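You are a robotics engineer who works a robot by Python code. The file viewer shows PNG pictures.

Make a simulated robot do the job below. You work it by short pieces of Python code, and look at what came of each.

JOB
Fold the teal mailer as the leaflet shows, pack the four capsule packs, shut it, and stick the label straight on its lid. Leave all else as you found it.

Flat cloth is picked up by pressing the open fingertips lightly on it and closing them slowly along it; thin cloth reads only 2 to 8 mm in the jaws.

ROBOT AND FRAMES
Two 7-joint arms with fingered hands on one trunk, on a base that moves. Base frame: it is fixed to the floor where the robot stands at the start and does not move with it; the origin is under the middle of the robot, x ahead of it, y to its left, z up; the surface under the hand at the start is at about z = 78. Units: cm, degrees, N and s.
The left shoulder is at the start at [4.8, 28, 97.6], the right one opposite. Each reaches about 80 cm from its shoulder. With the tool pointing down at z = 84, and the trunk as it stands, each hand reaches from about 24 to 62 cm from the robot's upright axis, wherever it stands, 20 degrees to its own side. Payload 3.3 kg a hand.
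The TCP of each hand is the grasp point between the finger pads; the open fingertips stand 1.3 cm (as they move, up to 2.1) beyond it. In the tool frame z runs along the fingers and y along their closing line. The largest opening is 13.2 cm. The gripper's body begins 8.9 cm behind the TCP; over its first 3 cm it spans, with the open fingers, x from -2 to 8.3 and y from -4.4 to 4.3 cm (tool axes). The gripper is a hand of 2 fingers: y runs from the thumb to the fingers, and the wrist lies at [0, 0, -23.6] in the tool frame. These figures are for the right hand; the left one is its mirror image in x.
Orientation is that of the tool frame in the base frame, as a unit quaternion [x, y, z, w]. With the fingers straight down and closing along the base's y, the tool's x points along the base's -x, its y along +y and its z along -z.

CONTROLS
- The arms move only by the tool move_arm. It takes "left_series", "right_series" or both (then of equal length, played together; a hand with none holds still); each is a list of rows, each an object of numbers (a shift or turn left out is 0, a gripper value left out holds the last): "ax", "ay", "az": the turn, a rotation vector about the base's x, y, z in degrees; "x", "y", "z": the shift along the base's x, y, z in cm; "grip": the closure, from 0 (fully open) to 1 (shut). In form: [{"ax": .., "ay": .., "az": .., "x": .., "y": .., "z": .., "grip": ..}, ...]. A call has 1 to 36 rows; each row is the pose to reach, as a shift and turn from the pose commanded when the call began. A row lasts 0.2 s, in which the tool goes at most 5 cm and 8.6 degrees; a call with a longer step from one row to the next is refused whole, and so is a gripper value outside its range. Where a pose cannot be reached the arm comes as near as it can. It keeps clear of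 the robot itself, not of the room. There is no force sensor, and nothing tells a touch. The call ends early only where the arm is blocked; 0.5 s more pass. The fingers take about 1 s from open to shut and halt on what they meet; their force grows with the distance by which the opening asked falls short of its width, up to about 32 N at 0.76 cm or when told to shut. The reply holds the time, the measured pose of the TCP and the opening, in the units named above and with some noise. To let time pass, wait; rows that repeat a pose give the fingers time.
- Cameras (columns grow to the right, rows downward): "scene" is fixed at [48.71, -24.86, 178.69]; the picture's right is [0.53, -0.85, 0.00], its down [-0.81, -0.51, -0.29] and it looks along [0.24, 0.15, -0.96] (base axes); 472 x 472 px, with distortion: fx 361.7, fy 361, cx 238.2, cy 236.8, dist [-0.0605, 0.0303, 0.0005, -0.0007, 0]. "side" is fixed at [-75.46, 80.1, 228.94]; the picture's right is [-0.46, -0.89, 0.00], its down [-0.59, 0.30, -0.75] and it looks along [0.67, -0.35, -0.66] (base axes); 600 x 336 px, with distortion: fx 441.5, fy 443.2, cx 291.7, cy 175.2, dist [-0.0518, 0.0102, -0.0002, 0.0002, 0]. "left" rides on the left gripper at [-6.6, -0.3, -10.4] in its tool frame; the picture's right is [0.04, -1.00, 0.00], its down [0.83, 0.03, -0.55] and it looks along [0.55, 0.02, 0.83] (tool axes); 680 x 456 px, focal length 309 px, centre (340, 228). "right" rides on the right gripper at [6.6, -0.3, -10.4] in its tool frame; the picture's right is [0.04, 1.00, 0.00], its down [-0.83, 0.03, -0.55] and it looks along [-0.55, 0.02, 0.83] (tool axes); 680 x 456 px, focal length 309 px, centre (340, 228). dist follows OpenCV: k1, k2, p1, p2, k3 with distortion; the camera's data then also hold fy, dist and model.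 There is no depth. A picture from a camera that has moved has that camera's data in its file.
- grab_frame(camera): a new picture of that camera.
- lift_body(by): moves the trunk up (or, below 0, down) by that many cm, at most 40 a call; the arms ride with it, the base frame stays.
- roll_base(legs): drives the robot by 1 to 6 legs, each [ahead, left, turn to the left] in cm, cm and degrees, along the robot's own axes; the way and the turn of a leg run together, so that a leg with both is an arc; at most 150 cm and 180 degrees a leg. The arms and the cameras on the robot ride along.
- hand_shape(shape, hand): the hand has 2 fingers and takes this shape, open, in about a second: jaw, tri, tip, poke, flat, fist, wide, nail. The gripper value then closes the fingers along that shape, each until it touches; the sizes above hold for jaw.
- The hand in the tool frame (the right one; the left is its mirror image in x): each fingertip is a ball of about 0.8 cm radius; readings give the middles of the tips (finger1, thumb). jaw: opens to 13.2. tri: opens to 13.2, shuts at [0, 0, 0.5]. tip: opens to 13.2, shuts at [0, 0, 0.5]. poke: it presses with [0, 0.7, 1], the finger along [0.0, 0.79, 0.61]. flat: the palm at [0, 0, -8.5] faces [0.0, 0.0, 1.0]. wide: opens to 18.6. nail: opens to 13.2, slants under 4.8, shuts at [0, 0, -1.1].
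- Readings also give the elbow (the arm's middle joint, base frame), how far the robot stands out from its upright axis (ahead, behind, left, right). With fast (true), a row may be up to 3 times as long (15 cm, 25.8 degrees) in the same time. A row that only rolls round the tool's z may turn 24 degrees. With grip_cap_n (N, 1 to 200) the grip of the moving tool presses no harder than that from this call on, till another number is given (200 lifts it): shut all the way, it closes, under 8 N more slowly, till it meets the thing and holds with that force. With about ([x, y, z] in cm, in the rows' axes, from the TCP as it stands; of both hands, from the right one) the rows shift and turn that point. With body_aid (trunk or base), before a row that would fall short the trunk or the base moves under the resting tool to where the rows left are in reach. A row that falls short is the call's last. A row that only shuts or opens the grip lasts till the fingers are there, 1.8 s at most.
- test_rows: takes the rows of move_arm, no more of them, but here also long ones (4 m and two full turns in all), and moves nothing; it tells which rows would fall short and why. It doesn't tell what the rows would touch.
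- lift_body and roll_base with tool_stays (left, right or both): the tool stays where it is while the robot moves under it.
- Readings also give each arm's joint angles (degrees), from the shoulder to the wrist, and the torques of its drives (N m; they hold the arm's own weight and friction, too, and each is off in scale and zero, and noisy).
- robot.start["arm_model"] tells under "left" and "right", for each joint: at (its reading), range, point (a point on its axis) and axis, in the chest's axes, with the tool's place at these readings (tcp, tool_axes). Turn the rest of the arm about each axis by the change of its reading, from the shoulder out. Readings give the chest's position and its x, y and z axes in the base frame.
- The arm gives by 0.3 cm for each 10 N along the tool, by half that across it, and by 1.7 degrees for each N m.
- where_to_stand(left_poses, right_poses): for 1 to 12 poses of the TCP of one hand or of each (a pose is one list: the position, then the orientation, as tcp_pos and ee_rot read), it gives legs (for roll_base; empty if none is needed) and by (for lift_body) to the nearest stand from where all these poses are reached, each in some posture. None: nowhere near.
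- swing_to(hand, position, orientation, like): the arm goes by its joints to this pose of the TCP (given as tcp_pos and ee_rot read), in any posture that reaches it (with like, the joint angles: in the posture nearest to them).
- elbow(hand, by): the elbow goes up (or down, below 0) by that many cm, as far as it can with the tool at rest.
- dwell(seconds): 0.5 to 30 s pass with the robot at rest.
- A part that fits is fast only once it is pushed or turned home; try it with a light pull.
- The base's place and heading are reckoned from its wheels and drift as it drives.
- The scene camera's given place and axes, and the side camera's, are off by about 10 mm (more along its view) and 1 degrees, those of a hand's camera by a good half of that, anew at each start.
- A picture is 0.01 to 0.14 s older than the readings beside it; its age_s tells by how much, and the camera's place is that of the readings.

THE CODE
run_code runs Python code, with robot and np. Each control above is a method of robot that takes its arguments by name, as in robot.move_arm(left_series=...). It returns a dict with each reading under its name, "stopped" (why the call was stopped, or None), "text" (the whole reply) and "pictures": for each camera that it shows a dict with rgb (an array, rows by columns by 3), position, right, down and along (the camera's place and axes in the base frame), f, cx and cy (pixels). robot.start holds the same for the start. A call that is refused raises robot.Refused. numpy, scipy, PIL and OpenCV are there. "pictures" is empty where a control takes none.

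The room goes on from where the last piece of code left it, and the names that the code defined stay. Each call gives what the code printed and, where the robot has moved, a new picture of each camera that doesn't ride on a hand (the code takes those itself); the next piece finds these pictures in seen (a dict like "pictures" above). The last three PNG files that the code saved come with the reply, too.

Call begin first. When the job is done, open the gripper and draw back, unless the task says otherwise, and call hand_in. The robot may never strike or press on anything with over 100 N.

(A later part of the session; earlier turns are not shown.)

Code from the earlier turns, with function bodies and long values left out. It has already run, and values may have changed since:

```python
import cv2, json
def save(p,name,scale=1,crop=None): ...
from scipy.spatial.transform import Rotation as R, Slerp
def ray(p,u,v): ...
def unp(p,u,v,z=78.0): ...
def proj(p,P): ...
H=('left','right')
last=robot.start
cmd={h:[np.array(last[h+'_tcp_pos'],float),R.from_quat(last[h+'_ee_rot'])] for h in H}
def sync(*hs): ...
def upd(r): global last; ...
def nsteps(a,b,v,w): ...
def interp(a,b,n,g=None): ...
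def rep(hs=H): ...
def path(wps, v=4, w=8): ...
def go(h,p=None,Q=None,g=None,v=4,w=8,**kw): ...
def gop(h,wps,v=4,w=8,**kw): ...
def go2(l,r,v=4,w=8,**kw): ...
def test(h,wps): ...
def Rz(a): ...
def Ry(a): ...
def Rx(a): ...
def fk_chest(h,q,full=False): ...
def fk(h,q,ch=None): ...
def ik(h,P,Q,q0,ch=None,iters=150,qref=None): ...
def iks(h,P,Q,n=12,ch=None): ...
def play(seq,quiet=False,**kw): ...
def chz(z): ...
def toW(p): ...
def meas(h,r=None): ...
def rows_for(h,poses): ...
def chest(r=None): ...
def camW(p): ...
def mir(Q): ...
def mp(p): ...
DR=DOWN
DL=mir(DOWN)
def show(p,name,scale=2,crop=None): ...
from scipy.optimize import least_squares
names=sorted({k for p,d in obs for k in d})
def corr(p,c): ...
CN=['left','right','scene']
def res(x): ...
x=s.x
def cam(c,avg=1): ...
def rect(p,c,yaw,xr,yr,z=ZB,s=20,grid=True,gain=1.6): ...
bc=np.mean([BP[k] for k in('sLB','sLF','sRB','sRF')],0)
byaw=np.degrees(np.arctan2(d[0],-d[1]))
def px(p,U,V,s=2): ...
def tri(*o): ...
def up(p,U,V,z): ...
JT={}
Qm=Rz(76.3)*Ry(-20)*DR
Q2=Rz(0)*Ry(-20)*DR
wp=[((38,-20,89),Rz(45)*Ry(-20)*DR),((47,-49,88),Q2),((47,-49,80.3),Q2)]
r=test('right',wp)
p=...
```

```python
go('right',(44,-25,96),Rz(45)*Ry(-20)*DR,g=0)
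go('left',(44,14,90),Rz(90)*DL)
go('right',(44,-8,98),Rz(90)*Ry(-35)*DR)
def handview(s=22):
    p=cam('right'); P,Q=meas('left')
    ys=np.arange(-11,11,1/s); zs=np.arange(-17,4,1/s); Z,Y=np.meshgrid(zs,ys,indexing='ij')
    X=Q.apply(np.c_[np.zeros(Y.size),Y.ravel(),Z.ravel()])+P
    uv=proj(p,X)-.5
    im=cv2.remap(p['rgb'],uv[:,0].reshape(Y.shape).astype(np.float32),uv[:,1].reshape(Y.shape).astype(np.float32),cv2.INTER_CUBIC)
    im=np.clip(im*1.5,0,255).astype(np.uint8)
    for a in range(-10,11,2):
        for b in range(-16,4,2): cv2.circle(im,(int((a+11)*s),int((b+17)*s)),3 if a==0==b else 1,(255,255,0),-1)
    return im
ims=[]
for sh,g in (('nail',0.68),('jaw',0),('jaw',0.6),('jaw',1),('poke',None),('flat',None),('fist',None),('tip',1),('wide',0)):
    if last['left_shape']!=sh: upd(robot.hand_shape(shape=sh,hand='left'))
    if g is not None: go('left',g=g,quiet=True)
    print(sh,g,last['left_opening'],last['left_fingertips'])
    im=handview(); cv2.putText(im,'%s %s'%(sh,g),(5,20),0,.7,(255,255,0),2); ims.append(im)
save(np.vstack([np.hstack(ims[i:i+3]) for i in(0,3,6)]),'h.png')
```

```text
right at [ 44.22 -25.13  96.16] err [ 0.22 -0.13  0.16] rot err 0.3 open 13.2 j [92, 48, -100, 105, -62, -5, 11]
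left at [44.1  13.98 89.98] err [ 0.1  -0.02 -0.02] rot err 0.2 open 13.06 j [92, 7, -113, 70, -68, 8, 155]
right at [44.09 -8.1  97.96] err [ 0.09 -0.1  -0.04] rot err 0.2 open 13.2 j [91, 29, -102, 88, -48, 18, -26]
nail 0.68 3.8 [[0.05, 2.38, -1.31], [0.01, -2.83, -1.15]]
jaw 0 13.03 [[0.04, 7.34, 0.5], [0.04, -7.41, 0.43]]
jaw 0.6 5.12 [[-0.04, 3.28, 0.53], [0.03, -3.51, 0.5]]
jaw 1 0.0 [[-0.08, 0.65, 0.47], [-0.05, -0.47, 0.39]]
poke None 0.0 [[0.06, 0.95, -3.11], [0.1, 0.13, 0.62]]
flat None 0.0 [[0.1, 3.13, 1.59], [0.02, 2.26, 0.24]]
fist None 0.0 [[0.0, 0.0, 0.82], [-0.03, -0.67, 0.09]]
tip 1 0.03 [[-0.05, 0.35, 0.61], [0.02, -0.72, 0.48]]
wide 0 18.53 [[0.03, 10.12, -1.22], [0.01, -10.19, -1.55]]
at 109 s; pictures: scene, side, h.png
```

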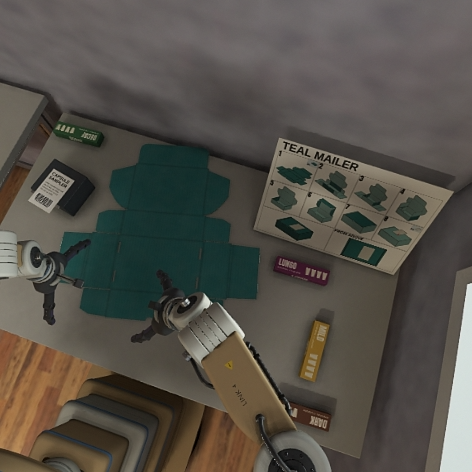

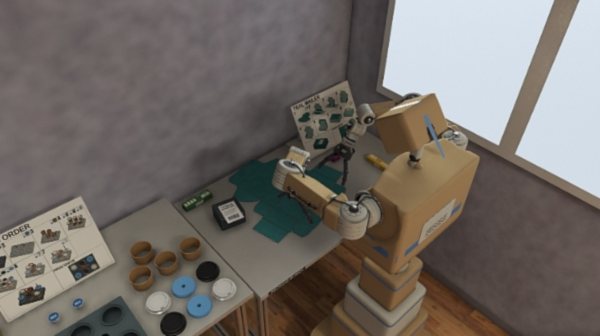

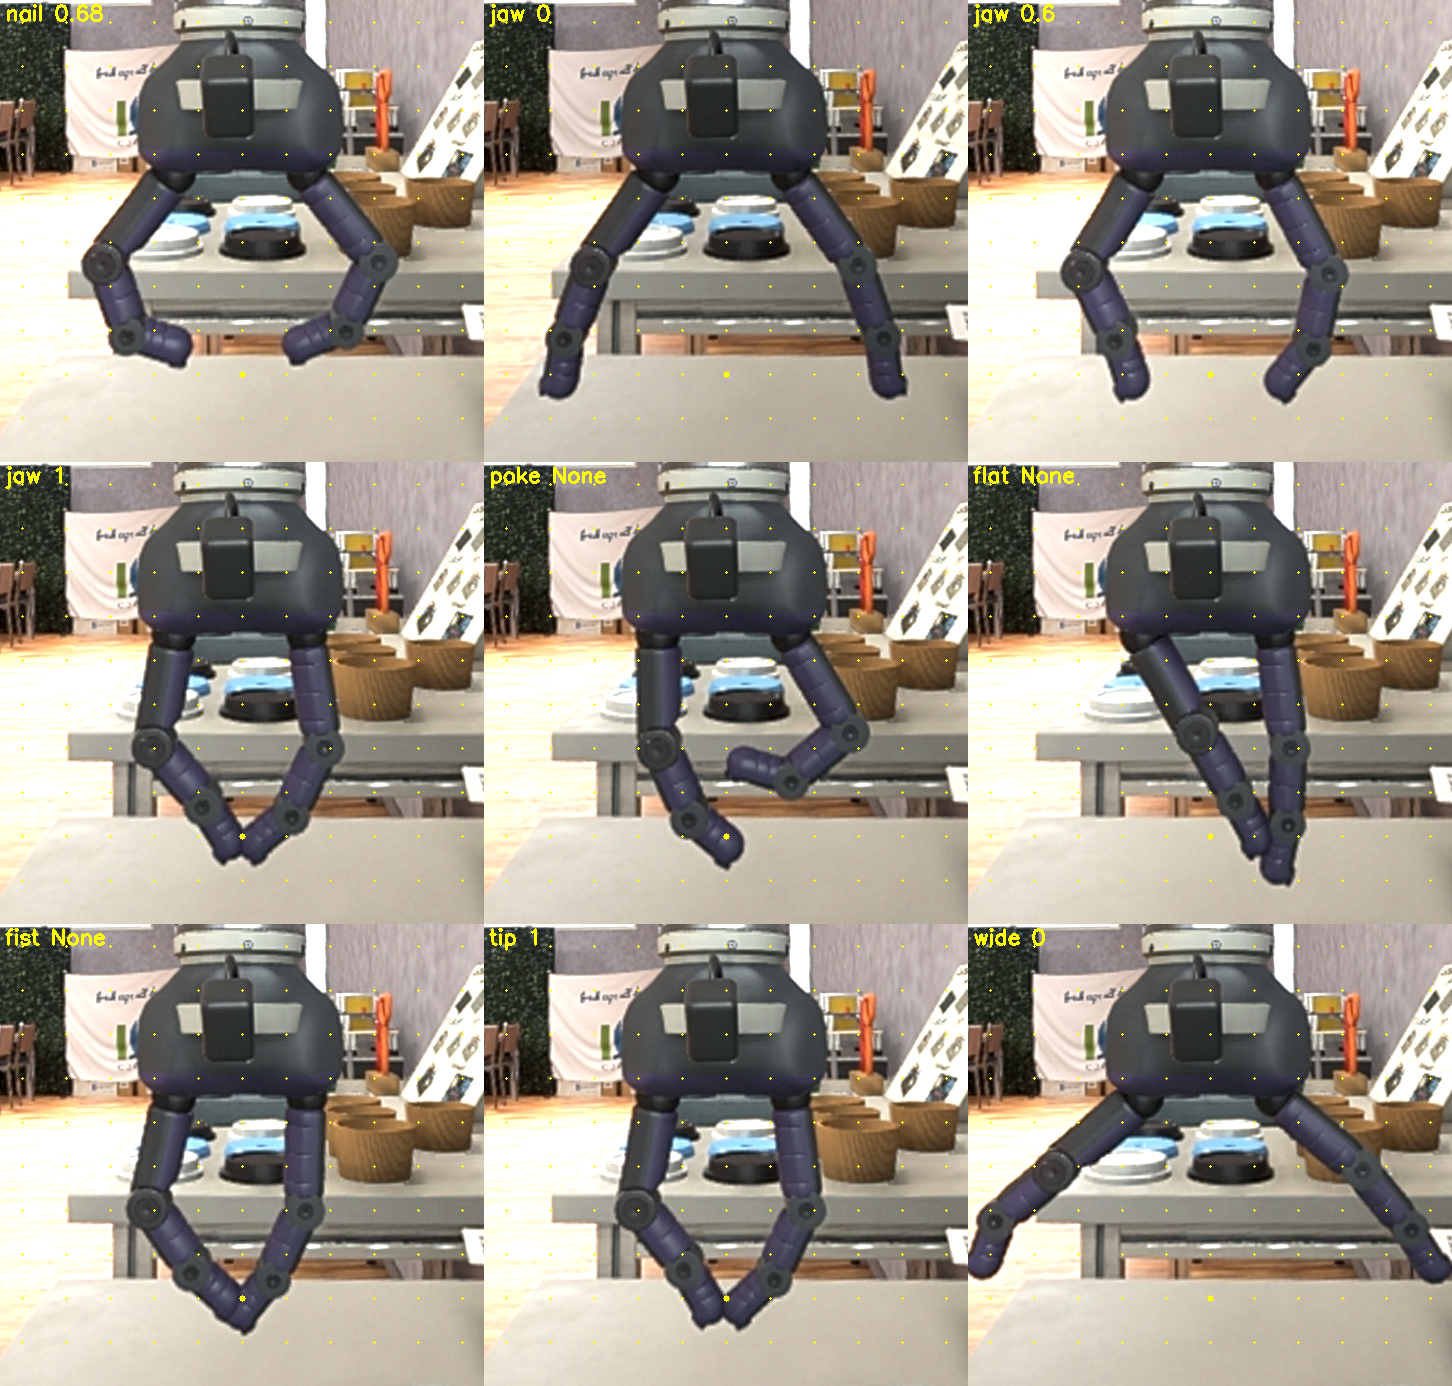

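```python
go('right',(42,-26,96),Rz(45)*Ry(-10)*DR)
upd(robot.hand_shape(shape='jaw',hand='left'))
BC=np.array([bc[0],bc[1],0.]); BY=byaw
def B(u,v,z): return BC+Rz(BY).apply([u,v,0])+[0,0,z]
def tips(h):
    P,Q=meas(h); return P+Q.apply(np.array(last[h+'_fingertips']))
Ql=Rz(BY)*Ry(-25)*DL
r=test('left',[(B(-3,4,90),Ql),(B(-3,4,79.5),Ql),((42,4,79.5),Ry(-25)*DL)])
go('left',B(-3,4,88),Ql); go('left',B(-3,4,81),Ql,v=2)
for z in np.arange(80.6,79.55,-0.2):
    go('left',B(-3,4,z),quiet=True)
    print(round(z,2),meas('left')[0]-cmd['left'][0],tips('left')[:,2],last['left_fingertips'],last['left_joint torques'])
```

```text
right at [ 42.26 -26.11  96.24] err [ 0.26 -0.11  0.24] rot err 0.5 open 13.2 j [96, 42, -102, 102, -71, -1, 15]
left hand would fall short: row 1, 2 (row 1: the arm would meet the robot's body; short by 5.3 cm and 29.0 degrees; another posture of the arm reaches the last pose; with body_aid the robot looks for a place from which the rows are in reach)
left fingertips at the last pose, as now bent (base frame): [[43.6, 0.2, 79.1], [39.8, 14.8, 79.1]]
ODD: {'left hand out of reach, approached as far as the arm can': "row 7 (row 7: the arm would meet the robot's body; short by 0.4 cm and 2.0 degrees)"}
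STOPPED: None
left at [49.22  6.73 88.72] err [ 5.22 -7.27 -1.28] rot err 48.8 open 13.2 j [90, -17, -127, 48, -63, 7, 115]
ODD: {'left hand out of reach, approached as far as the arm can': "row 4 (row 4: the arm would meet the robot's body; short by 1.7 cm and 6.0 degrees)"}
STOPPED: None
left at [51.35  3.87 83.95] err [ 2.13 -2.86 -4.77] rot err 19.7 open 13.2 j [57, -14, -56, 35, -46, -65, 29]
ODD: {'left hand out of reach, approached as far as the arm can': "row 1 (row 1: the arm would meet the robot's body; short by 2.0 cm and 0.0 degrees)"}
STOPPED: None
left at [51.38  3.86 83.95] err [ 0.03 -0.01  0.  ] rot err 0.2 open 13.2 j [57, -14, -56, 35, -46, -65, 29]
80.6 [0. 0. 0.] [83.78 83.14] [[-0.02, 7.51, 0.5], [-0.11, -7.43, 0.5]] [13.83, -4.65, 3.15, 4.29, 0.29, 0.06, -0.13]
ODD: {'left hand out of reach, approached as far as the arm can': "row 1 (row 1: the arm would meet the robot's body; short by 2.1 cm and 0.0 degrees)"}
STOPPED: None
left at [51.39  3.87 83.96] err [0.01 0.01 0.01] rot err 0.0 open 13.2 j [57, -14, -56, 35, -46, -65, 29]
80.4 [0. 0. 0.] [83.79 83.15] [[-0.02, 7.51, 0.5], [-0.11, -7.43, 0.5]] [13.4, -5.03, 2.93, 4.46, 0.26, -0.03, -0.08]
ODD: {'left hand out of reach, approached as far as the arm can': "row 1 (row 1: the arm would meet the robot's body; short by 2.1 cm and 0.0 degrees)"}
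STOPPED: None
left at [51.39  3.87 83.96] err [0. 0. 0.] rot err 0.0 open 13.2 j [57, -14, -56, 35, -46, -65, 29]
80.2 [0. 0. 0.] [83.79 83.15] [[-0.02, 7.51, 0.5], [-0.11, -7.43, 0.5]] [13.45, -5.24, 3.11, 4.55, 0.27, -0.03, -0.11]
ODD: {'left hand out of reach, approached as far as the arm can': "row 1 (row 1: the arm would meet the robot's body; short by 2.3 cm and 0.0 degrees)"}
STOPPED: None
left at [51.39  3.87 83.96] err [0. 0. 0.] rot err 0.0 open 13.2 j [57, -14, -56, 35, -46, -65, 29]
80.0 [0. 0. 0.] [83.79 83.15] [[-0.02, 7.51, 0.5], [-0.11, -7.43, 0.5]] [13.46, -5.31, 2.97, 4.31, 0.29, -0.02, -0.1]
ODD: {'left hand out of reach, approached as far as the arm can': "row 1 (row 1: the arm would meet the robot's body; short by 2.4 cm and 0.0 degrees)"}
STOPPED: None
left at [51.39  3.87 83.96] err [0. 0. 0.] rot err 0.0 open 13.2 j [57, -14, -56, 35, -46, -65, 29]
79.8 [0. 0. 0.] [83.79 83.15] [[-0.02, 7.51, 0.5], [-0.11, -7.43, 0.5]] [13.5, -5.14, 2.98, 4.47, 0.27, -0.03, -0.11]
ODD: {'left hand out of reach, approached as far as the arm can': "row 1 (row 1: the arm would meet the robot's body; short by 2.3 cm and 0.0 degrees)"}
STOPPED: None
left at [51.39  3.86 83.96] err [-0.   -0.01  0.  ] rot err 0.0 open 13.2 j [57, -14, -56, 35, -46, -65, 29]
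79.6 [0. 0. 0.] [83.79 83.15] [[-0.02, 7.51, 0.5], [-0.11, -7.43, 0.5]] [13.4, -5.29, 3.04, 4.39, 0.26, -0.03, -0.11]
at 120 s; pictures: scene, side
```

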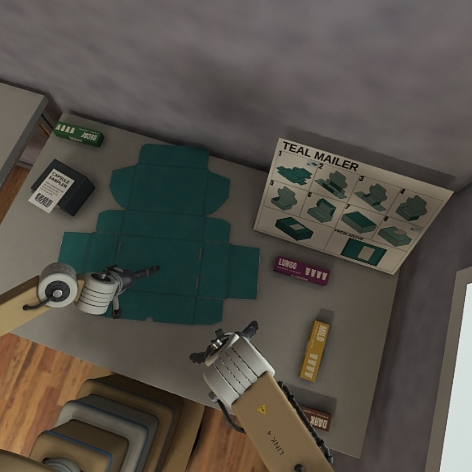

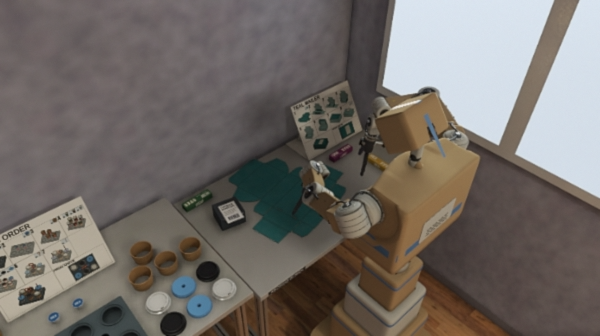

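```python
class Short(Exception): pass
def check(seq):
    n=len(next(iter(seq.values()))); idx=list(range(n)) if n<=36 else sorted(set(np.linspace(0,n-1,36).round().astype(int)))
    r=robot.test_rows(**{h+'_series':rows_for(h,[s[i] for i in idx]) for h,s in seq.items()})
    t=' | '.join(l for l in r['text'].split('\n') if 'fingertips at' not in l)
    return ('short' not in t),t
_play=play
def play(seq,quiet=False,pre=True,**kw):
    if pre:
        ok,t=check(seq)
        if not ok: raise Short(t)
    if not _play(seq,quiet,**kw): raise Short('stopped')
    return True
def test(h,wps,v=4,w=8):
    ok,t=check(path({h:wps},v,w)); print(h,ok,'' if ok else t[:260]); return ok
def body(by,**kw):
    r=upd(robot.lift_body(by=by,**kw)); sync(); print('chest',chest()[0],r['stopped']); rep()
go('left',(46,14,92),Rz(-20)*Ry(-25)*DL)
body(-7,tool_stays='both')
for yaw,tilt,uv in ((-45,30,(-2,5)),(-30,30,(-2,7)),(-60,35,(0,4))):
    Ql=Rz(yaw)*Ry(-tilt)*DL
    test('left',[(B(*uv,90),Ql),(B(*uv,79.5),Ql),((43+uv[0],uv[1],79.5),Rz(-BY)*Ql)])
```

```text
left at [45.72 13.88 91.9 ] err [-0.28 -0.12 -0.1 ] rot err 0.1 open 13.2 j [65, 24, -70, 98, -81, -40, 41]
chest [  0.92  -0.03 121.05] None
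left at [45.95 13.89 92.13] err [0. 0. 0.] rot err 0.0 open 13.2 j [84, 25, -80, 105, -84, -26, 56]
right at [ 42.3  -25.98  96.27] err [0. 0. 0.] rot err 0.0 open 13.2 j [106, 42, -100, 105, -78, 8, 18]
left True 
left True 
left True
at 124 s; pictures: scene, side
```

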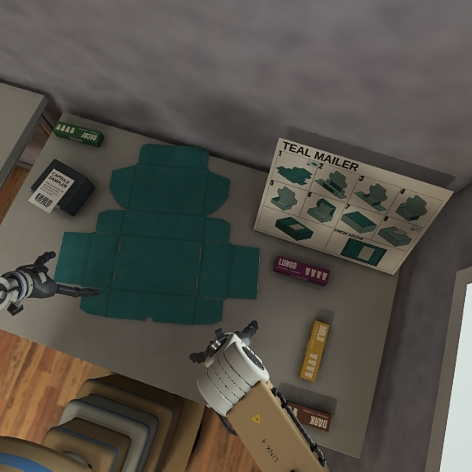

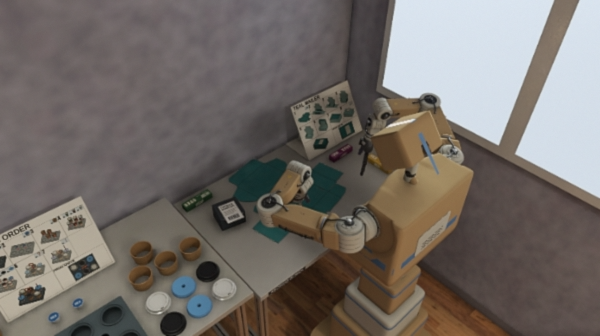

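```python
Ql=Rz(-38)*Ry(-30)*DL
gop('left',[(B(-1,4,88),Ql),(B(-1,4,81),Ql)],v=3)
for z in np.arange(80.4,79.35,-0.2):
    go('left',B(-1,4,z),quiet=True)
    print(round(z,2),meas('left')[0]-cmd['left'][0],tips('left')[:,2],last['left_fingertips'],last['left_joint torques'])
show(cam('left'),'l.png',1.5)
```

```text
left at [54.26  2.68 80.82] err [-0.19  0.26 -0.18] rot err 0.3 open 13.2 j [75, 5, -96, 58, -45, -16, 8]
80.4 [-0.13  0.11 -0.18] [79.75 79.76] [[-0.02, 7.51, 0.5], [-0.11, -7.43, 0.5]] [14.1, -2.53, 5.3, 1.03, 0.63, 0.12, -0.15]
80.2 [-0.06  0.11 -0.14] [79.6  79.59] [[-0.02, 7.51, 0.5], [-0.11, -7.43, 0.5]] [14.25, -2.36, 5.4, 1.4, 0.67, -0.11, -0.11]
80.0 [-0.2   0.08 -0.21] [79.31 79.34] [[-0.02, 7.51, 0.5], [-0.11, -7.43, 0.5]] [14.28, -1.84, 5.28, 1.52, 0.68, -0.05, -0.13]
79.8 [-0.   -0.13 -0.22] [79.12 79.11] [[-0.02, 7.51, 0.5], [-0.11, -7.43, 0.5]] [14.36, -2.37, 5.17, 1.22, 0.67, -0.02, -0.12]
79.6 [-0.05 -0.1  -0.02] [79.11 79.18] [[-0.02, 7.51, 0.5], [0.01, -7.47, 0.5]] [14.35, -1.65, 5.06, 1.47, 0.51, -0.01, -0.08]
79.4 [-0.03 -0.08  0.15] [79.08 79.15] [[-0.02, 7.51, 0.5], [0.01, -7.47, 0.5]] [12.03, -1.91, 3.67, 0.17, 0.1, 0.09, -0.13]
at 129 s; pictures: scene, side, l.png
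```

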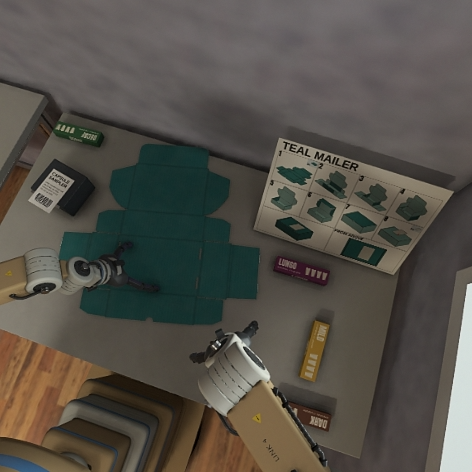

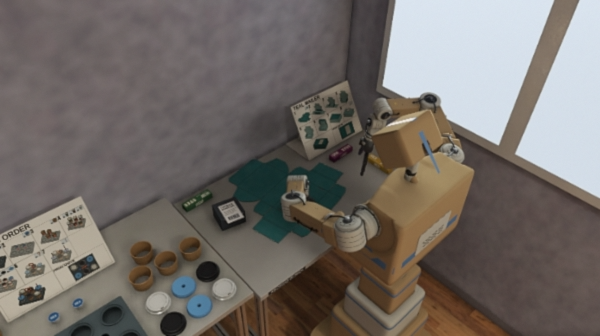

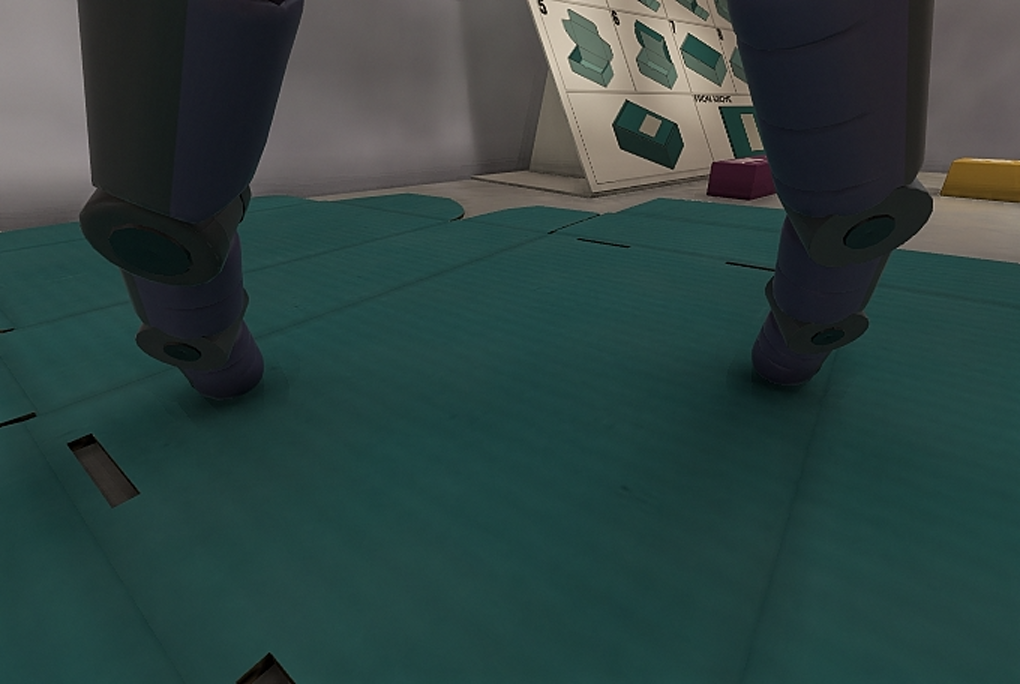

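```python
def res2(x): return np.r_[res(x),(x[18:].reshape(-1,3)[:,2]-78.28)*15]
s=least_squares(res2,x,loss='soft_l1'); x2=s.x
print('rms',np.sqrt(np.mean(s.fun**2))); print(x2[:18].reshape(3,6))
CAL={n:x2[6*i:6*i+6] for i,n in enumerate(CN)}; BP=dict(zip(names,x2[18:].reshape(-1,3))); ZB=78.28
bc=np.mean([BP[k] for k in('sLB','sLF','sRB','sRF')],0); d=(BP['RF']+BP['RB']-BP['LF']-BP['LB']); byaw=np.degrees(np.arctan2(d[0],-d[1])); print(bc,byaw,np.linalg.norm(d)/2)
p=cam('left'); print([( (680-u)*1.5,(456-v)*1.5) for u,v in proj(p,tips('left'))])
P0,Q0=cmd['left']; 
rel=Rz(-BY).apply(P0-BC)
BC=np.array([46.,0,0]); BY=0
go('left',B(rel[0],rel[1],79.35),Rz(-byaw)*Q0,v=1,w=2)
def top(c='scene',xr=(20,95),yr=(-40,40),z=None,s=12,name='t.png',p=None):
    p=p or cam(c); save(rect(p,(0,0),0,xr,yr,z or ZB,s),name); return p
top();
```

```text
rms 0.5559763112366821
[[-0.07 -0.03  0.34 -0.02  0.2  -0.79]
 [-0.15  0.27  1.16  0.3  -0.01  0.07]
 [-0.54 -0.58  1.11  0.35  0.79 -0.3 ]]
[56.26 -1.22 78.3 ] 12.920817954471067 56.62617445054628
[(np.float64(781.2946533354057), np.float64(352.5254891941937)), (np.float64(229.98301121797056), np.float64(362.4717888554994))]
left at [44.86  3.96 79.51] err [-0.14 -0.04  0.16] rot err 0.5 open 13.2 j [71, 18, -98, 87, -43, -24, 5]
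at 131 s; pictures: scene, side, t.png
```

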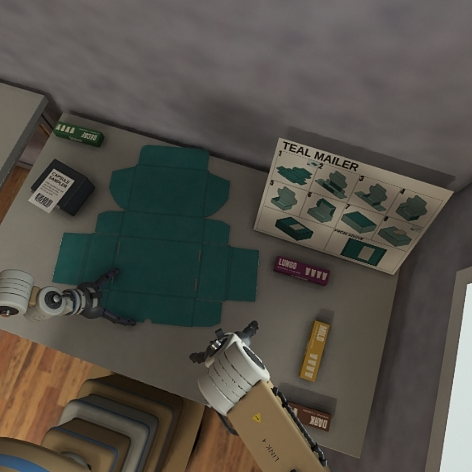

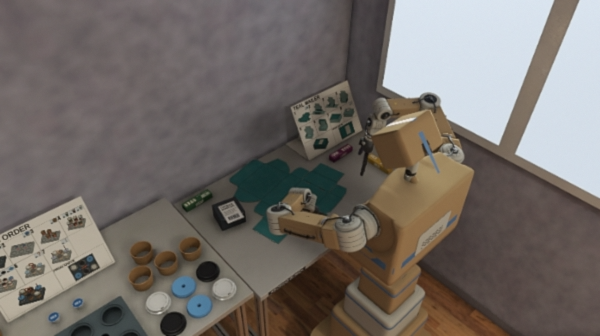

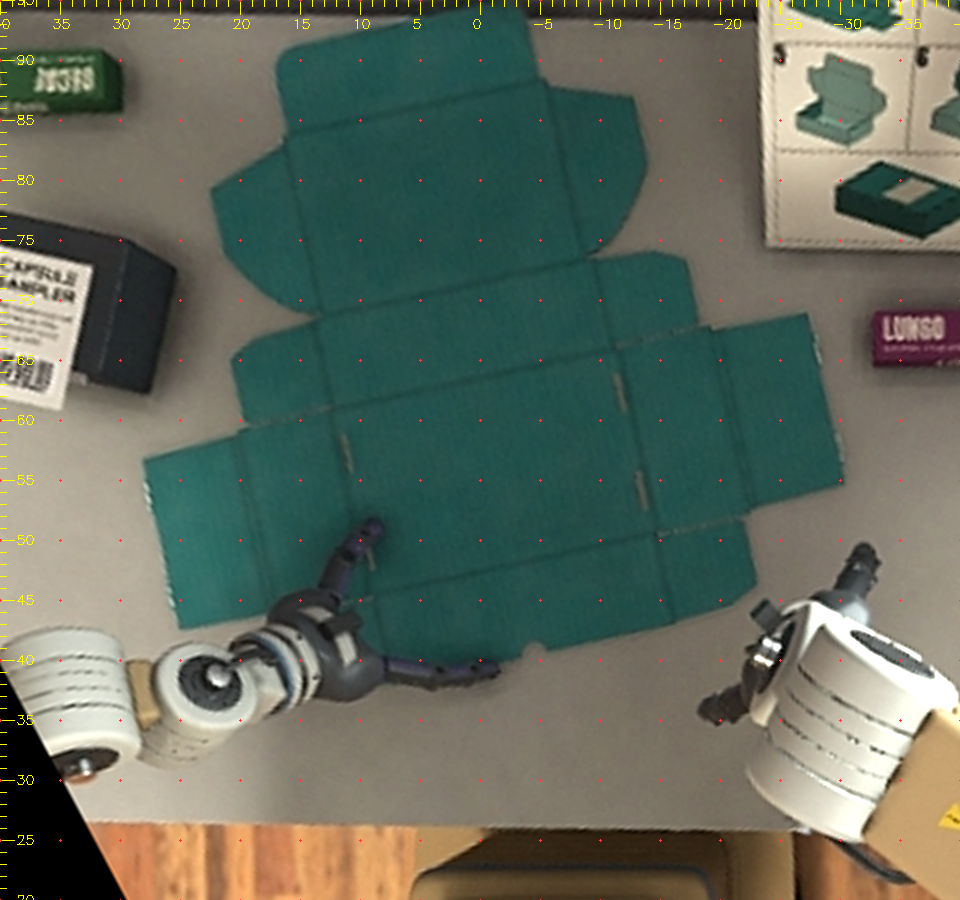

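```python
def force(h,r=None,t0=None):
    r=r or last
    q=r[h+'_joint angles']; P,T,pts,axs=fk(h,q); J=np.cross(axs,P-pts)/100
    dt=np.array(r[h+'_joint torques'])-t0
    return -np.linalg.lstsq(J,dt,rcond=None)[0]
def tq(h): return np.array(last[h+'_joint torques'])
go('left',cmd['left'][0]+[0,0,5])
upd(robot.hand_shape(shape='wide',hand='left'))
for g in (0.0,0.1,0.2):
    go('left',g=g,quiet=True); print(g,last['left_opening'],last['left_fingertips'])
go('left',g=0.0,quiet=True)
BC=np.array([55.8,-1.2,0]); BY=12
Ql=Rz(-30)*Ry(-30)*DL
gop('left',[(B(0,3,84),Ql),(B(0,3,79.2),Ql)],v=3)
t0=tq('left')
for z in np.arange(78.6,76.9,-0.25):
    go('left',B(0,3,z),quiet=True)
    F=force('left',t0=t0)
    print(round(z,2),meas('left')[0]-cmd['left'][0],tips('left')[:,2],last['left_fingertips'],F)
    if F[2]>9: break
show(cam('left'),'l.png',1.5)
```

```text
left at [44.74  4.02 84.35] err [-0.26  0.02 -0.  ] rot err 0.3 open 13.2 j [77, 20, -95, 94, -51, -24, 13]
0.0 18.57 [[0.05, 10.15, -1.29], [-0.08, -10.12, -1.52]]
0.1 16.61 [[-0.02, 8.82, -0.44], [-0.03, -9.08, -0.58]]
0.2 14.94 [[0.03, 8.19, 0.07], [0.0, -8.35, -0.13]]
left at [55.04  1.76 79.16] err [-0.14  0.03 -0.04] rot err 0.3 open 18.54 j [72, -1, -96, 50, -44, -20, 12]
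78.6 [-0.12 -0.01 -0.26] [79.29 79.69] [[-0.02, 10.14, -1.19], [-0.01, -10.21, -1.48]] [ 2.29 -1.69 -3.24]
78.35 [-0.03 -0.04 -0.18] [79.12 79.52] [[-0.02, 10.14, -1.19], [-0.01, -10.21, -1.48]] [ 1.19 -0.82 -1.46]
78.1 [-0.23  0.03  0.06] [79.19 79.49] [[0.05, 10.22, -1.22], [-0.01, -10.21, -1.48]] [-0.09  0.5   0.44]
77.85 [-0.03  0.01  0.02] [78.95 79.16] [[0.05, 10.22, -1.22], [-0.01, -10.21, -1.48]] [0.01 0.41 2.04]
77.6 [-0.15  0.01  0.13] [78.94 79.02] [[-0.01, 10.38, -1.41], [-0.01, -10.21, -1.48]] [ 3.98 -0.03  1.22]
77.35 [-0.16 -0.08  0.37] [78.84 79.05] [[0.03, 10.32, -1.27], [0.06, -10.14, -1.51]] [-2.17  0.83 10.94]
at 143 s; pictures: scene, side, l.png
```

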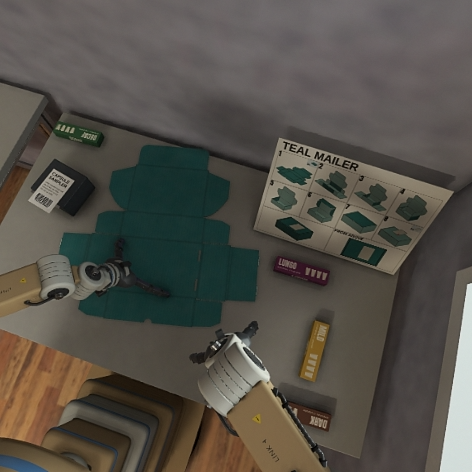

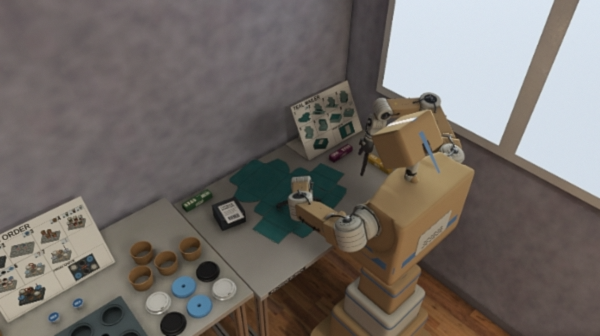

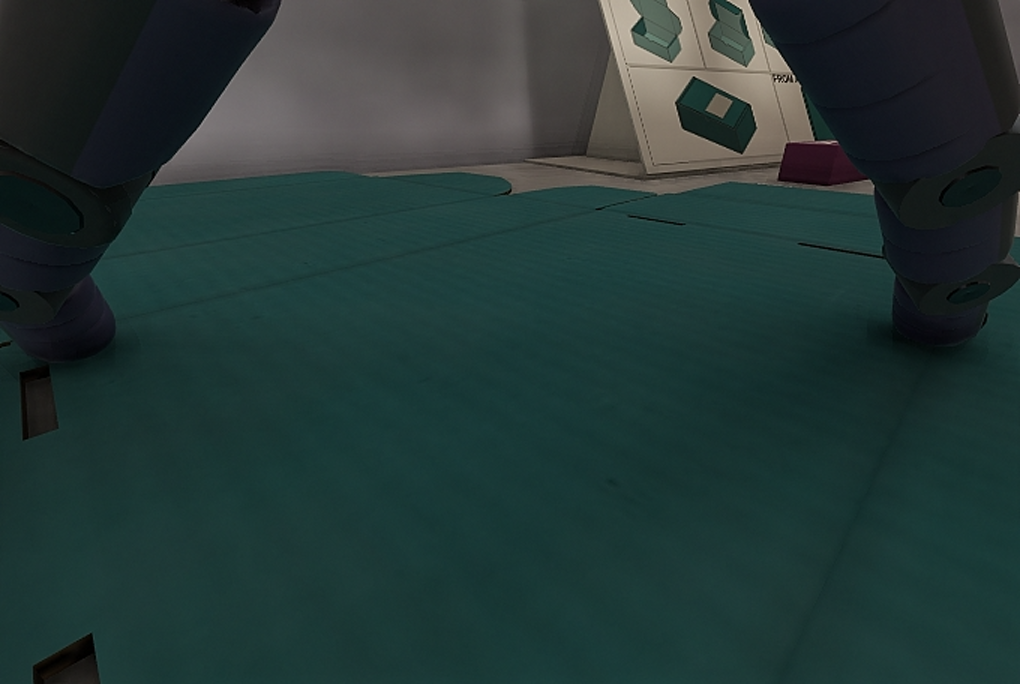

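```python
P0,Q0=cmd['left']
go('left',P0+[-4,0.5,0],Rz(-4)*Q0,v=0.7,w=1)
print(force('left',t0=t0))
top();
```

```text
left at [51.22  2.39 77.84] err [0.05 0.16 0.49] rot err 0.2 open 18.6 j [70, 6, -99, 66, -41, -25, 14]
[ 5.1  -0.14  5.15]
at 145 s; pictures: scene, side, t.png
```

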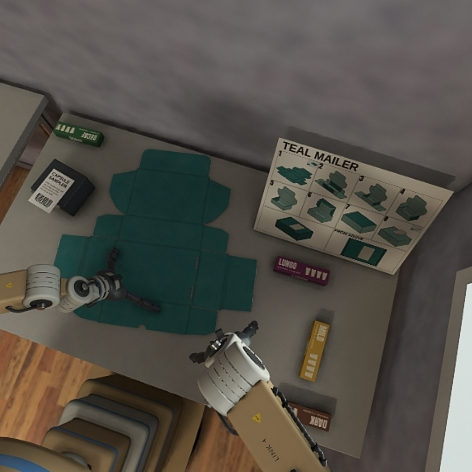

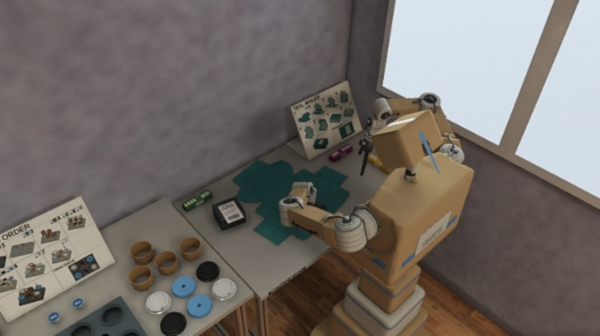

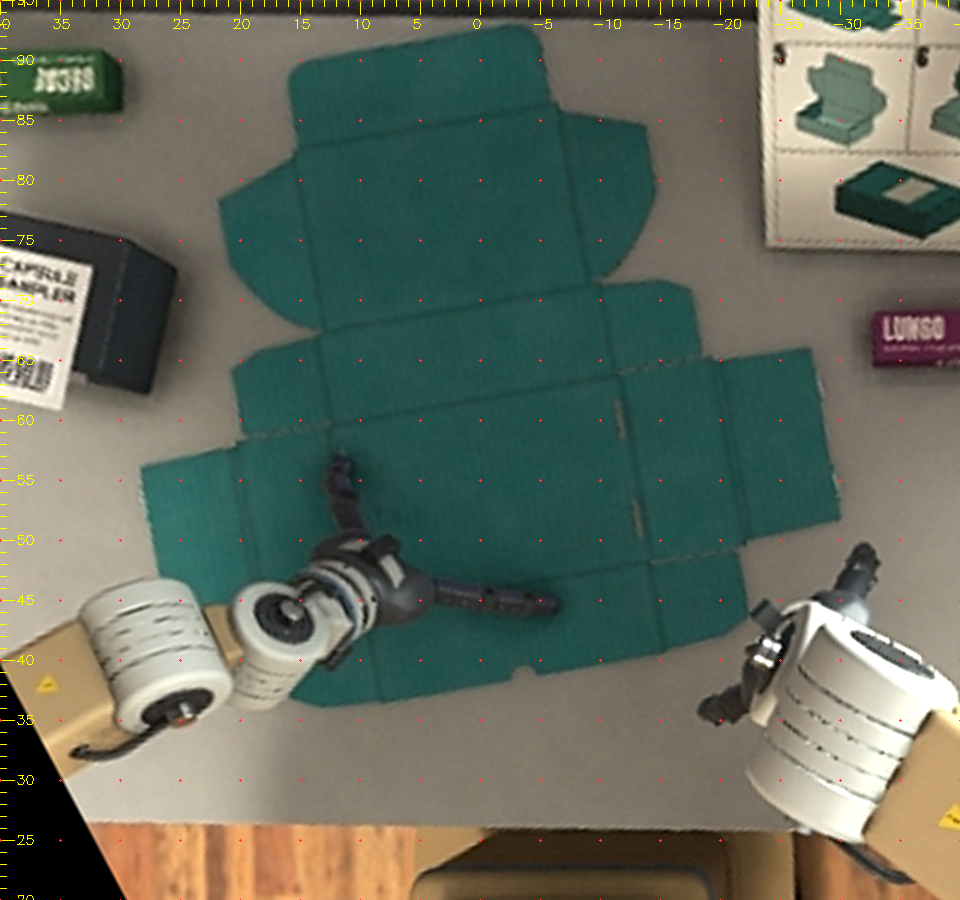

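```python
# mailer model: name:(parent, hinge point(u,v), outward direction(u,v), polygon)
def sym(poly): return [(u,-v) for u,v in poly]
PAN={'base':(None,None,None,[(-7.9,-12.3),(7.9,-12.3),(7.9,12.3),(-7.9,12.3)]),
'F':('base',(-7.9,0),(-1,0),[(-7.9,-12),(-15.65,-12),(-15.65,-1.1),(-14.6,0),(-15.65,1.1),(-15.65,12),(-7.9,12)]),
'K':('base',(7.9,0),(1,0),[(7.9,-12),(15.75,-12),(15.75,12),(7.9,12)]),
'lid':('K',(15.75,0),(1,0),[(15.75,-11.2),(31.1,-11.2),(31.1,11.2),(15.75,11.2)]),
'T':('lid',(31.1,0),(1,0),[(31.1,-10.75),(36.5,-10.7),(37.8,-10.1),(38.3,-8.8),(38.3,8.8),(37.8,10.1),(36.5,10.7),(31.1,10.75)])}
for s_,sg in(('L',1),('R',-1)):
    f=(lambda p:p) if sg>0 else sym
    PAN['eF'+s_]=('F',(0,12*sg),(0,sg),f([(-8.15,12),(-8.15,19.0),(-8.6,19.45),(-13.85,19.45),(-15.1,17),(-15.45,12)]))
    PAN['eK'+s_]=('K',(0,12*sg),(0,sg),f([(8.15,12),(8.15,19.0),(8.6,19.45),(13.85,19.45),(15.1,17),(15.45,12)]))
    PAN['S'+s_]=('base',(0,12.3*sg),(0,sg),f([(-8,12.3),(-8,20.15),(8,20.15),(8,12.3)]))
    PAN['P'+s_]=('S'+s_,(0,20.15*sg),(0,sg),f([(-7.65,20.15),(-7.65,20.8),(7.65,20.8),(7.65,20.15)]))
    PAN['I'+s_]=('P'+s_,(0,20.8*sg),(0,sg),f([(-7.65,20.8),(-7.3,28.35),(-5.6,28.35),(-5.5,28.7),(-2.9,28.7),(-2.8,28.35),(2.8,28.35),(2.9,28.7),(5.5,28.7),(5.6,28.35),(7.3,28.35),(7.65,20.8)]))
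    PAN['W'+s_]=('lid',(0,11.2*sg),(0,sg),f([(15.9,11.2),(16.5,13),(18.6,15.5),(22.4,18.05),(28,18.05),(30.4,11.2)]))
ANG={k:0. for k in PAN}
def ptf(k,A):
    par,hp,od,_=PAN[k]
    if par is None: return np.eye(3),np.zeros(3)
    Rp,tp=ptf(par,A); ax=np.cross([od[0],od[1],0],[0,0,1.]); Rk=R.from_rotvec(ax*np.radians(A.get(k,0))).as_matrix(); h=np.array([hp[0],hp[1],0.])
    return Rp@Rk,Rp@(h-Rk@h)+tp
def pw(k,uv,A=None,pose=None,n=0):
    A=ANG if A is None else A; pose=pose if pose is not None else (BC[0],BC[1],BY)
    Rk,tk=ptf(k,A); uv=np.atleast_2d(np.array(uv,float)); X=np.c_[uv,np.full(len(uv),n)]@Rk.T+tk
    return Rz(pose[2]).apply(X)+[pose[0],pose[1],ZB-0.1]
def overlay(p,name,A=None,pose=None,scale=2,crop=None,gain=1.4,only=None):
    im=np.clip(p['rgb']*gain,0,255).astype(np.uint8); flip=p['name'] in H
    if flip: im=im[::-1,::-1].copy()
    im=cv2.resize(im,None,fx=scale,fy=scale,interpolation=cv2.INTER_CUBIC)
    for k in (only or PAN):
        X=pw(k,PAN[k][3],A,pose); X=np.concatenate([np.linspace(X[i],X[(i+1)%len(X)],8) for i in range(len(X))])
        ok=(X-p['position'])@p['along']>1; uv=proj(p,X)
        if flip: uv=np.array([680,456])-uv
        uv=uv*scale-.5
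        for i in range(len(uv)-1):
            if ok[i] and ok[i+1] and np.abs(uv[i:i+2]).max()<5000: cv2.line(im,tuple(int(a*16) for a in uv[i]),tuple(int(a*16) for a in uv[i+1]),(255,255,0),1,cv2.LINE_AA,4)
    if crop: im=im[int(crop[1]*scale):int(crop[3]*scale),int(crop[0]*scale):int(crop[2]*scale)]
    save(im,name)
def teal(im):
    im=im.astype(float)+1; return (im[...,1]-im[...,0])/(im[...,1]+im[...,0]+10)
from scipy.optimize import minimize
from scipy.ndimage import map_coordinates, gaussian_filter
def fitflat(p,pose0,keys=None,A=None):
    T=np.clip(teal(p['rgb'])/0.25,0,1)
    ins=[];outs=[]
    edges=[('SL',(8,19.5),(8,20),None)]
    E=[]
    for k in keys or ('F','eFL','eFR','IL','IR','WL','WR','T','eKL','eKR'):
        poly=np.array(PAN[k][3]); c=poly.mean(0)
        for i in range(len(poly)):
            a,b=poly[i],poly[(i+1)%len(poly)]; L=np.linalg.norm(b-a)
            if L<1.5: continue
            nrm=np.array([b[1]-a[1],a[0]-b[0]])/L; nrm*=np.sign(nrm@((a+b)/2-c))
            for t in np.arange(.4,L-.3,.5):
                q=a+(b-a)*t/L; o=q+nrm*.6
                if any(cv2.pointPolygonTest(np.array(PAN[j][3],np.float32),(float(o[0]),float(o[1])),False)>=0 for j in (PAN if A is None else [j for j in PAN if abs(A.get(j,0))<5])): continue
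                E.append((q,nrm))
    q=np.array([e[0] for e in E]); nn=np.array([e[1] for e in E])
    pose=np.array(pose0,float)
    for sig,dd in((4,1.5),(2,.8),(0.8,.4)):
        Tg=gaussian_filter(T,sig)
        def cost(x):
            f=lambda uv:map_coordinates(Tg,(proj(p,pw('base',uv,{},x)+[0,0,.1])-.5)[:,::-1].T,order=1,mode='nearest')
            return -np.mean(f(q-nn*dd)-f(q+nn*dd))
        r=minimize(cost,pose,method='Nelder-Mead',options=dict(initial_simplex=pose+np.r_[np.zeros((1,3)),np.eye(3)*dd],xatol=.01,fatol=1e-5)); pose=r.x
    return pose,-r.fun
def setpose(pose):
    global BC,BY
    BC=np.array([pose[0],pose[1],0.]); BY=pose[2]
p=cam('scene'); pose,sc=fitflat(p,(53.5,-.5,10)); print(pose,sc); setpose(pose)
P0,Q0=cmd['left']
go('left',P0+[0,0,-0.35]); print(force('left',t0=t0))
P0,Q0=cmd['left']
go('left',P0+[-4,0.5,0],Rz(-5)*Q0,v=0.7,w=1); print(force('left',t0=t0))
p=cam('scene'); pose,sc=fitflat(p,pose+[-3,0,-3]); print(pose,sc); setpose(pose)
overlay(p,'t.png',scale=4,crop=(20,120,300,380))
```

```text
[53.9  -0.83 10.15] 0.712506992234216
left at [51.1   2.32 77.63] err [-0.08  0.08  0.63] rot err 0.2 open 18.61 j [70, 6, -99, 65, -41, -25, 14]
[ 2.75 -0.43 10.29]
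left at [47.35  2.63 77.67] err [ 0.17 -0.1   0.67] rot err 0.4 open 18.61 j [70, 11, -99, 78, -42, -28, 14]
[10.32 -4.88 10.  ]
[51.4  -0.79  6.39] 0.7333582993610595
at 147 s; pictures: scene, side, t.png
```

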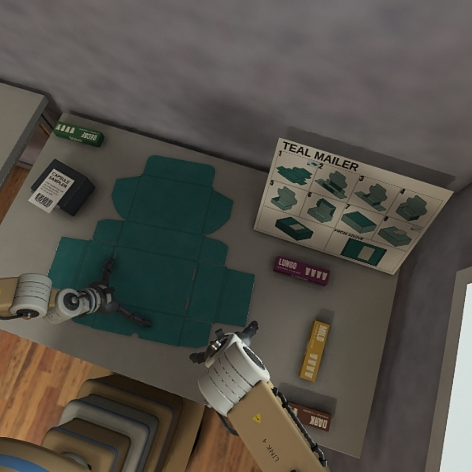

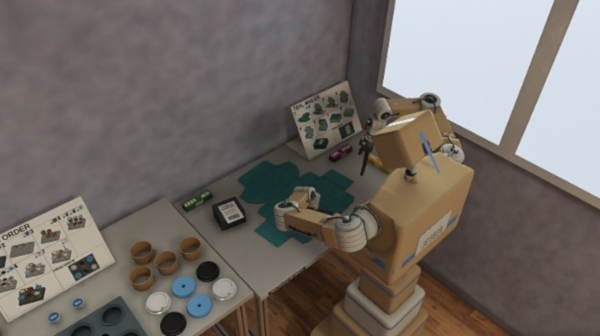

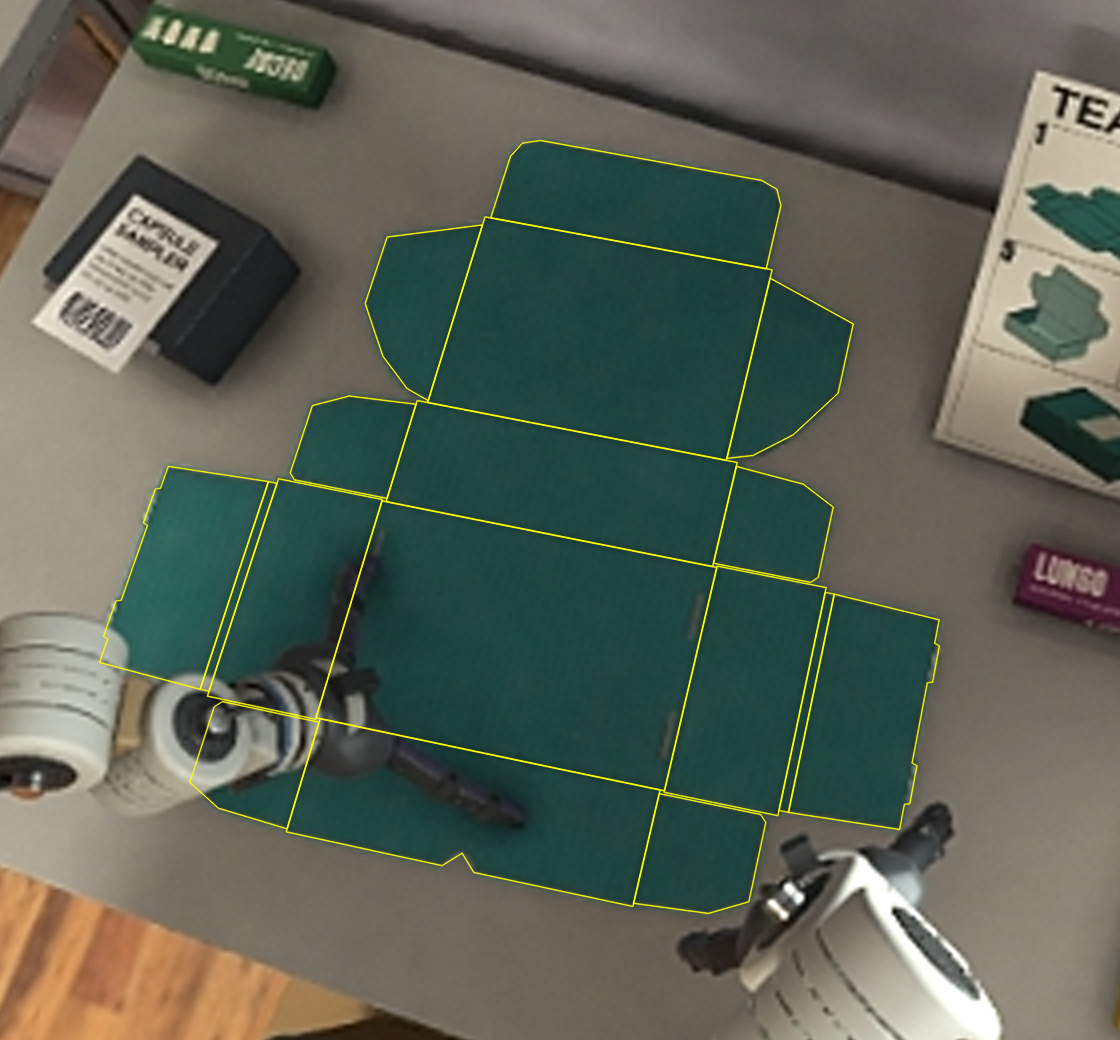

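```python
def track():
    p=cam('scene'); pose,sc=fitflat(p,(BC[0],BC[1],BY),A=ANG); setpose(pose); print('blank',pose,round(sc,2)); return p
P0,Q0=cmd['left']
go('left',P0+[0,0,3],quiet=True)
Ql=Rz(-25)*Ry(-30)*DL
gop('left',[(B(4,4,80),Ql),(B(4,4,78),Ql)],v=3,quiet=True); go('left',B(4,4,77.0),v=.5)
for i in range(4):
    e=np.array([45,0,0])-BC; ea=-BY
    if np.linalg.norm(e)<0.8 and abs(ea)<1: break
    k=min(1.3,4/np.linalg.norm(e)); P0,Q0=cmd['left']
    go('left',BC+Rz(ea*k).apply(P0-BC)+e*k,Rz(ea*k)*Q0,v=0.7,w=1,quiet=True)
    setpose(np.r_[(BC+e*k*.6)[:2],BY+ea*k*.6]); p=track()
overlay(p,'t.png',scale=4,crop=(20,120,300,380))
```

```text
left at [54.92  3.46 77.71] err [-0.01 -0.17  0.71] rot err 0.2 open 18.59 j [70, 1, -97, 52, -42, -23, 16]
blank [49.17 -0.54  5.75] 0.69
blank [46.44 -0.35  5.23] 0.68
blank [45.73 -0.32  3.76] 0.69
blank [45.29 -0.22  1.94] 0.69
at 157 s; pictures: scene, side, t.png
```

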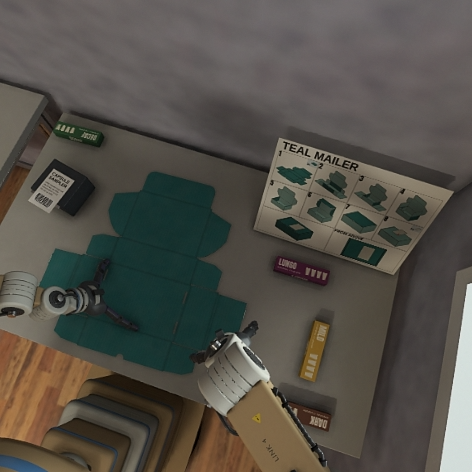

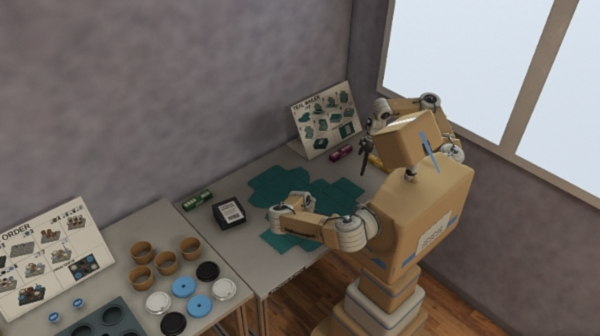

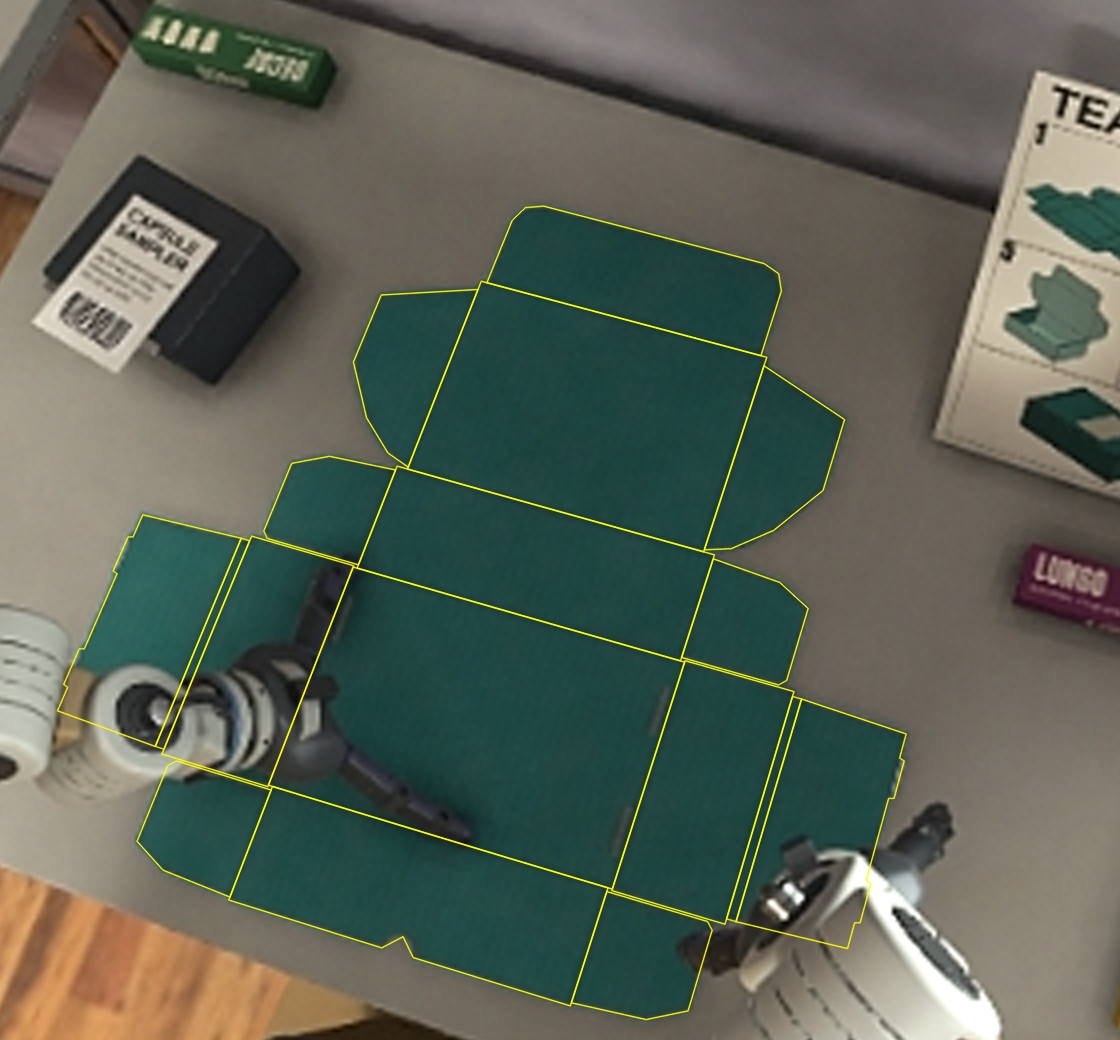

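```python
P0,Q0=cmd['left']
go('left',P0+[0,2,5],quiet=True)
upd(robot.hand_shape(shape='jaw',hand='left'))
upd(robot.hand_shape(shape='nail',hand='right'))
go('right',(42,-8,88),Rz(90)*DR,g=0.67)
go('left',(42,2,93.5),Rz(-90)*Ry(-35)*DL,g=0)
def handview(h,yr,zr,s=22,avg=3):
    p=cam('left' if h=='right' else 'right',avg); P,Q=meas(h)
    ys=np.arange(*yr,1/s); zs=np.arange(*zr,1/s); Z,Y=np.meshgrid(zs,ys,indexing='ij')
    X=Q.apply(np.c_[np.zeros(Y.size),Y.ravel(),Z.ravel()])+P
    uv=proj(p,X)-.5
    im=cv2.remap(p['rgb'],uv[:,0].reshape(Y.shape).astype(np.float32),uv[:,1].reshape(Y.shape).astype(np.float32),cv2.INTER_CUBIC)
    im=np.clip(im*1.8,0,255).astype(np.uint8)
    for a in range(yr[0],yr[1]):
        for b in range(zr[0],zr[1]): cv2.circle(im,(int((a-yr[0])*s),int((b-zr[0])*s)),4 if a==0==b else 1,(255,255,0),-1)
    for t in last[h+'_fingertips']: cv2.circle(im,(int((t[1]-yr[0])*s),int((t[2]-zr[0])*s)),int(.8*s),(255,0,0),1)
    return im
a=handview('right',(-7,7),(-4,2),90); print(last['right_fingertips'])
show(cam('right',3),'r.png',4,(170,130,510,280))
upd(robot.hand_shape(shape='poke',hand='right'))
b=handview('right',(-7,7),(-4,2),90); print(last['right_fingertips'])
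save(np.vstack([a,b]),'h.png')
```

```text
right at [41.9  -7.98 87.72] err [-0.1   0.02 -0.28] rot err 0.6 open 5.08 j [100, -2, -115, 75, -68, 14, -12]
left at [41.91  1.93 93.58] err [-0.09 -0.07  0.08] rot err 0.4 open 13.19 j [92, 22, -97, 91, -50, 11, -17]
[[-0.03, 2.98, -1.08], [0.04, -3.03, -1.25]]
[[0.02, 1.07, -3.12], [0.05, 0.15, 0.52]]
at 166 s; pictures: scene, side, r.png, h.png
```

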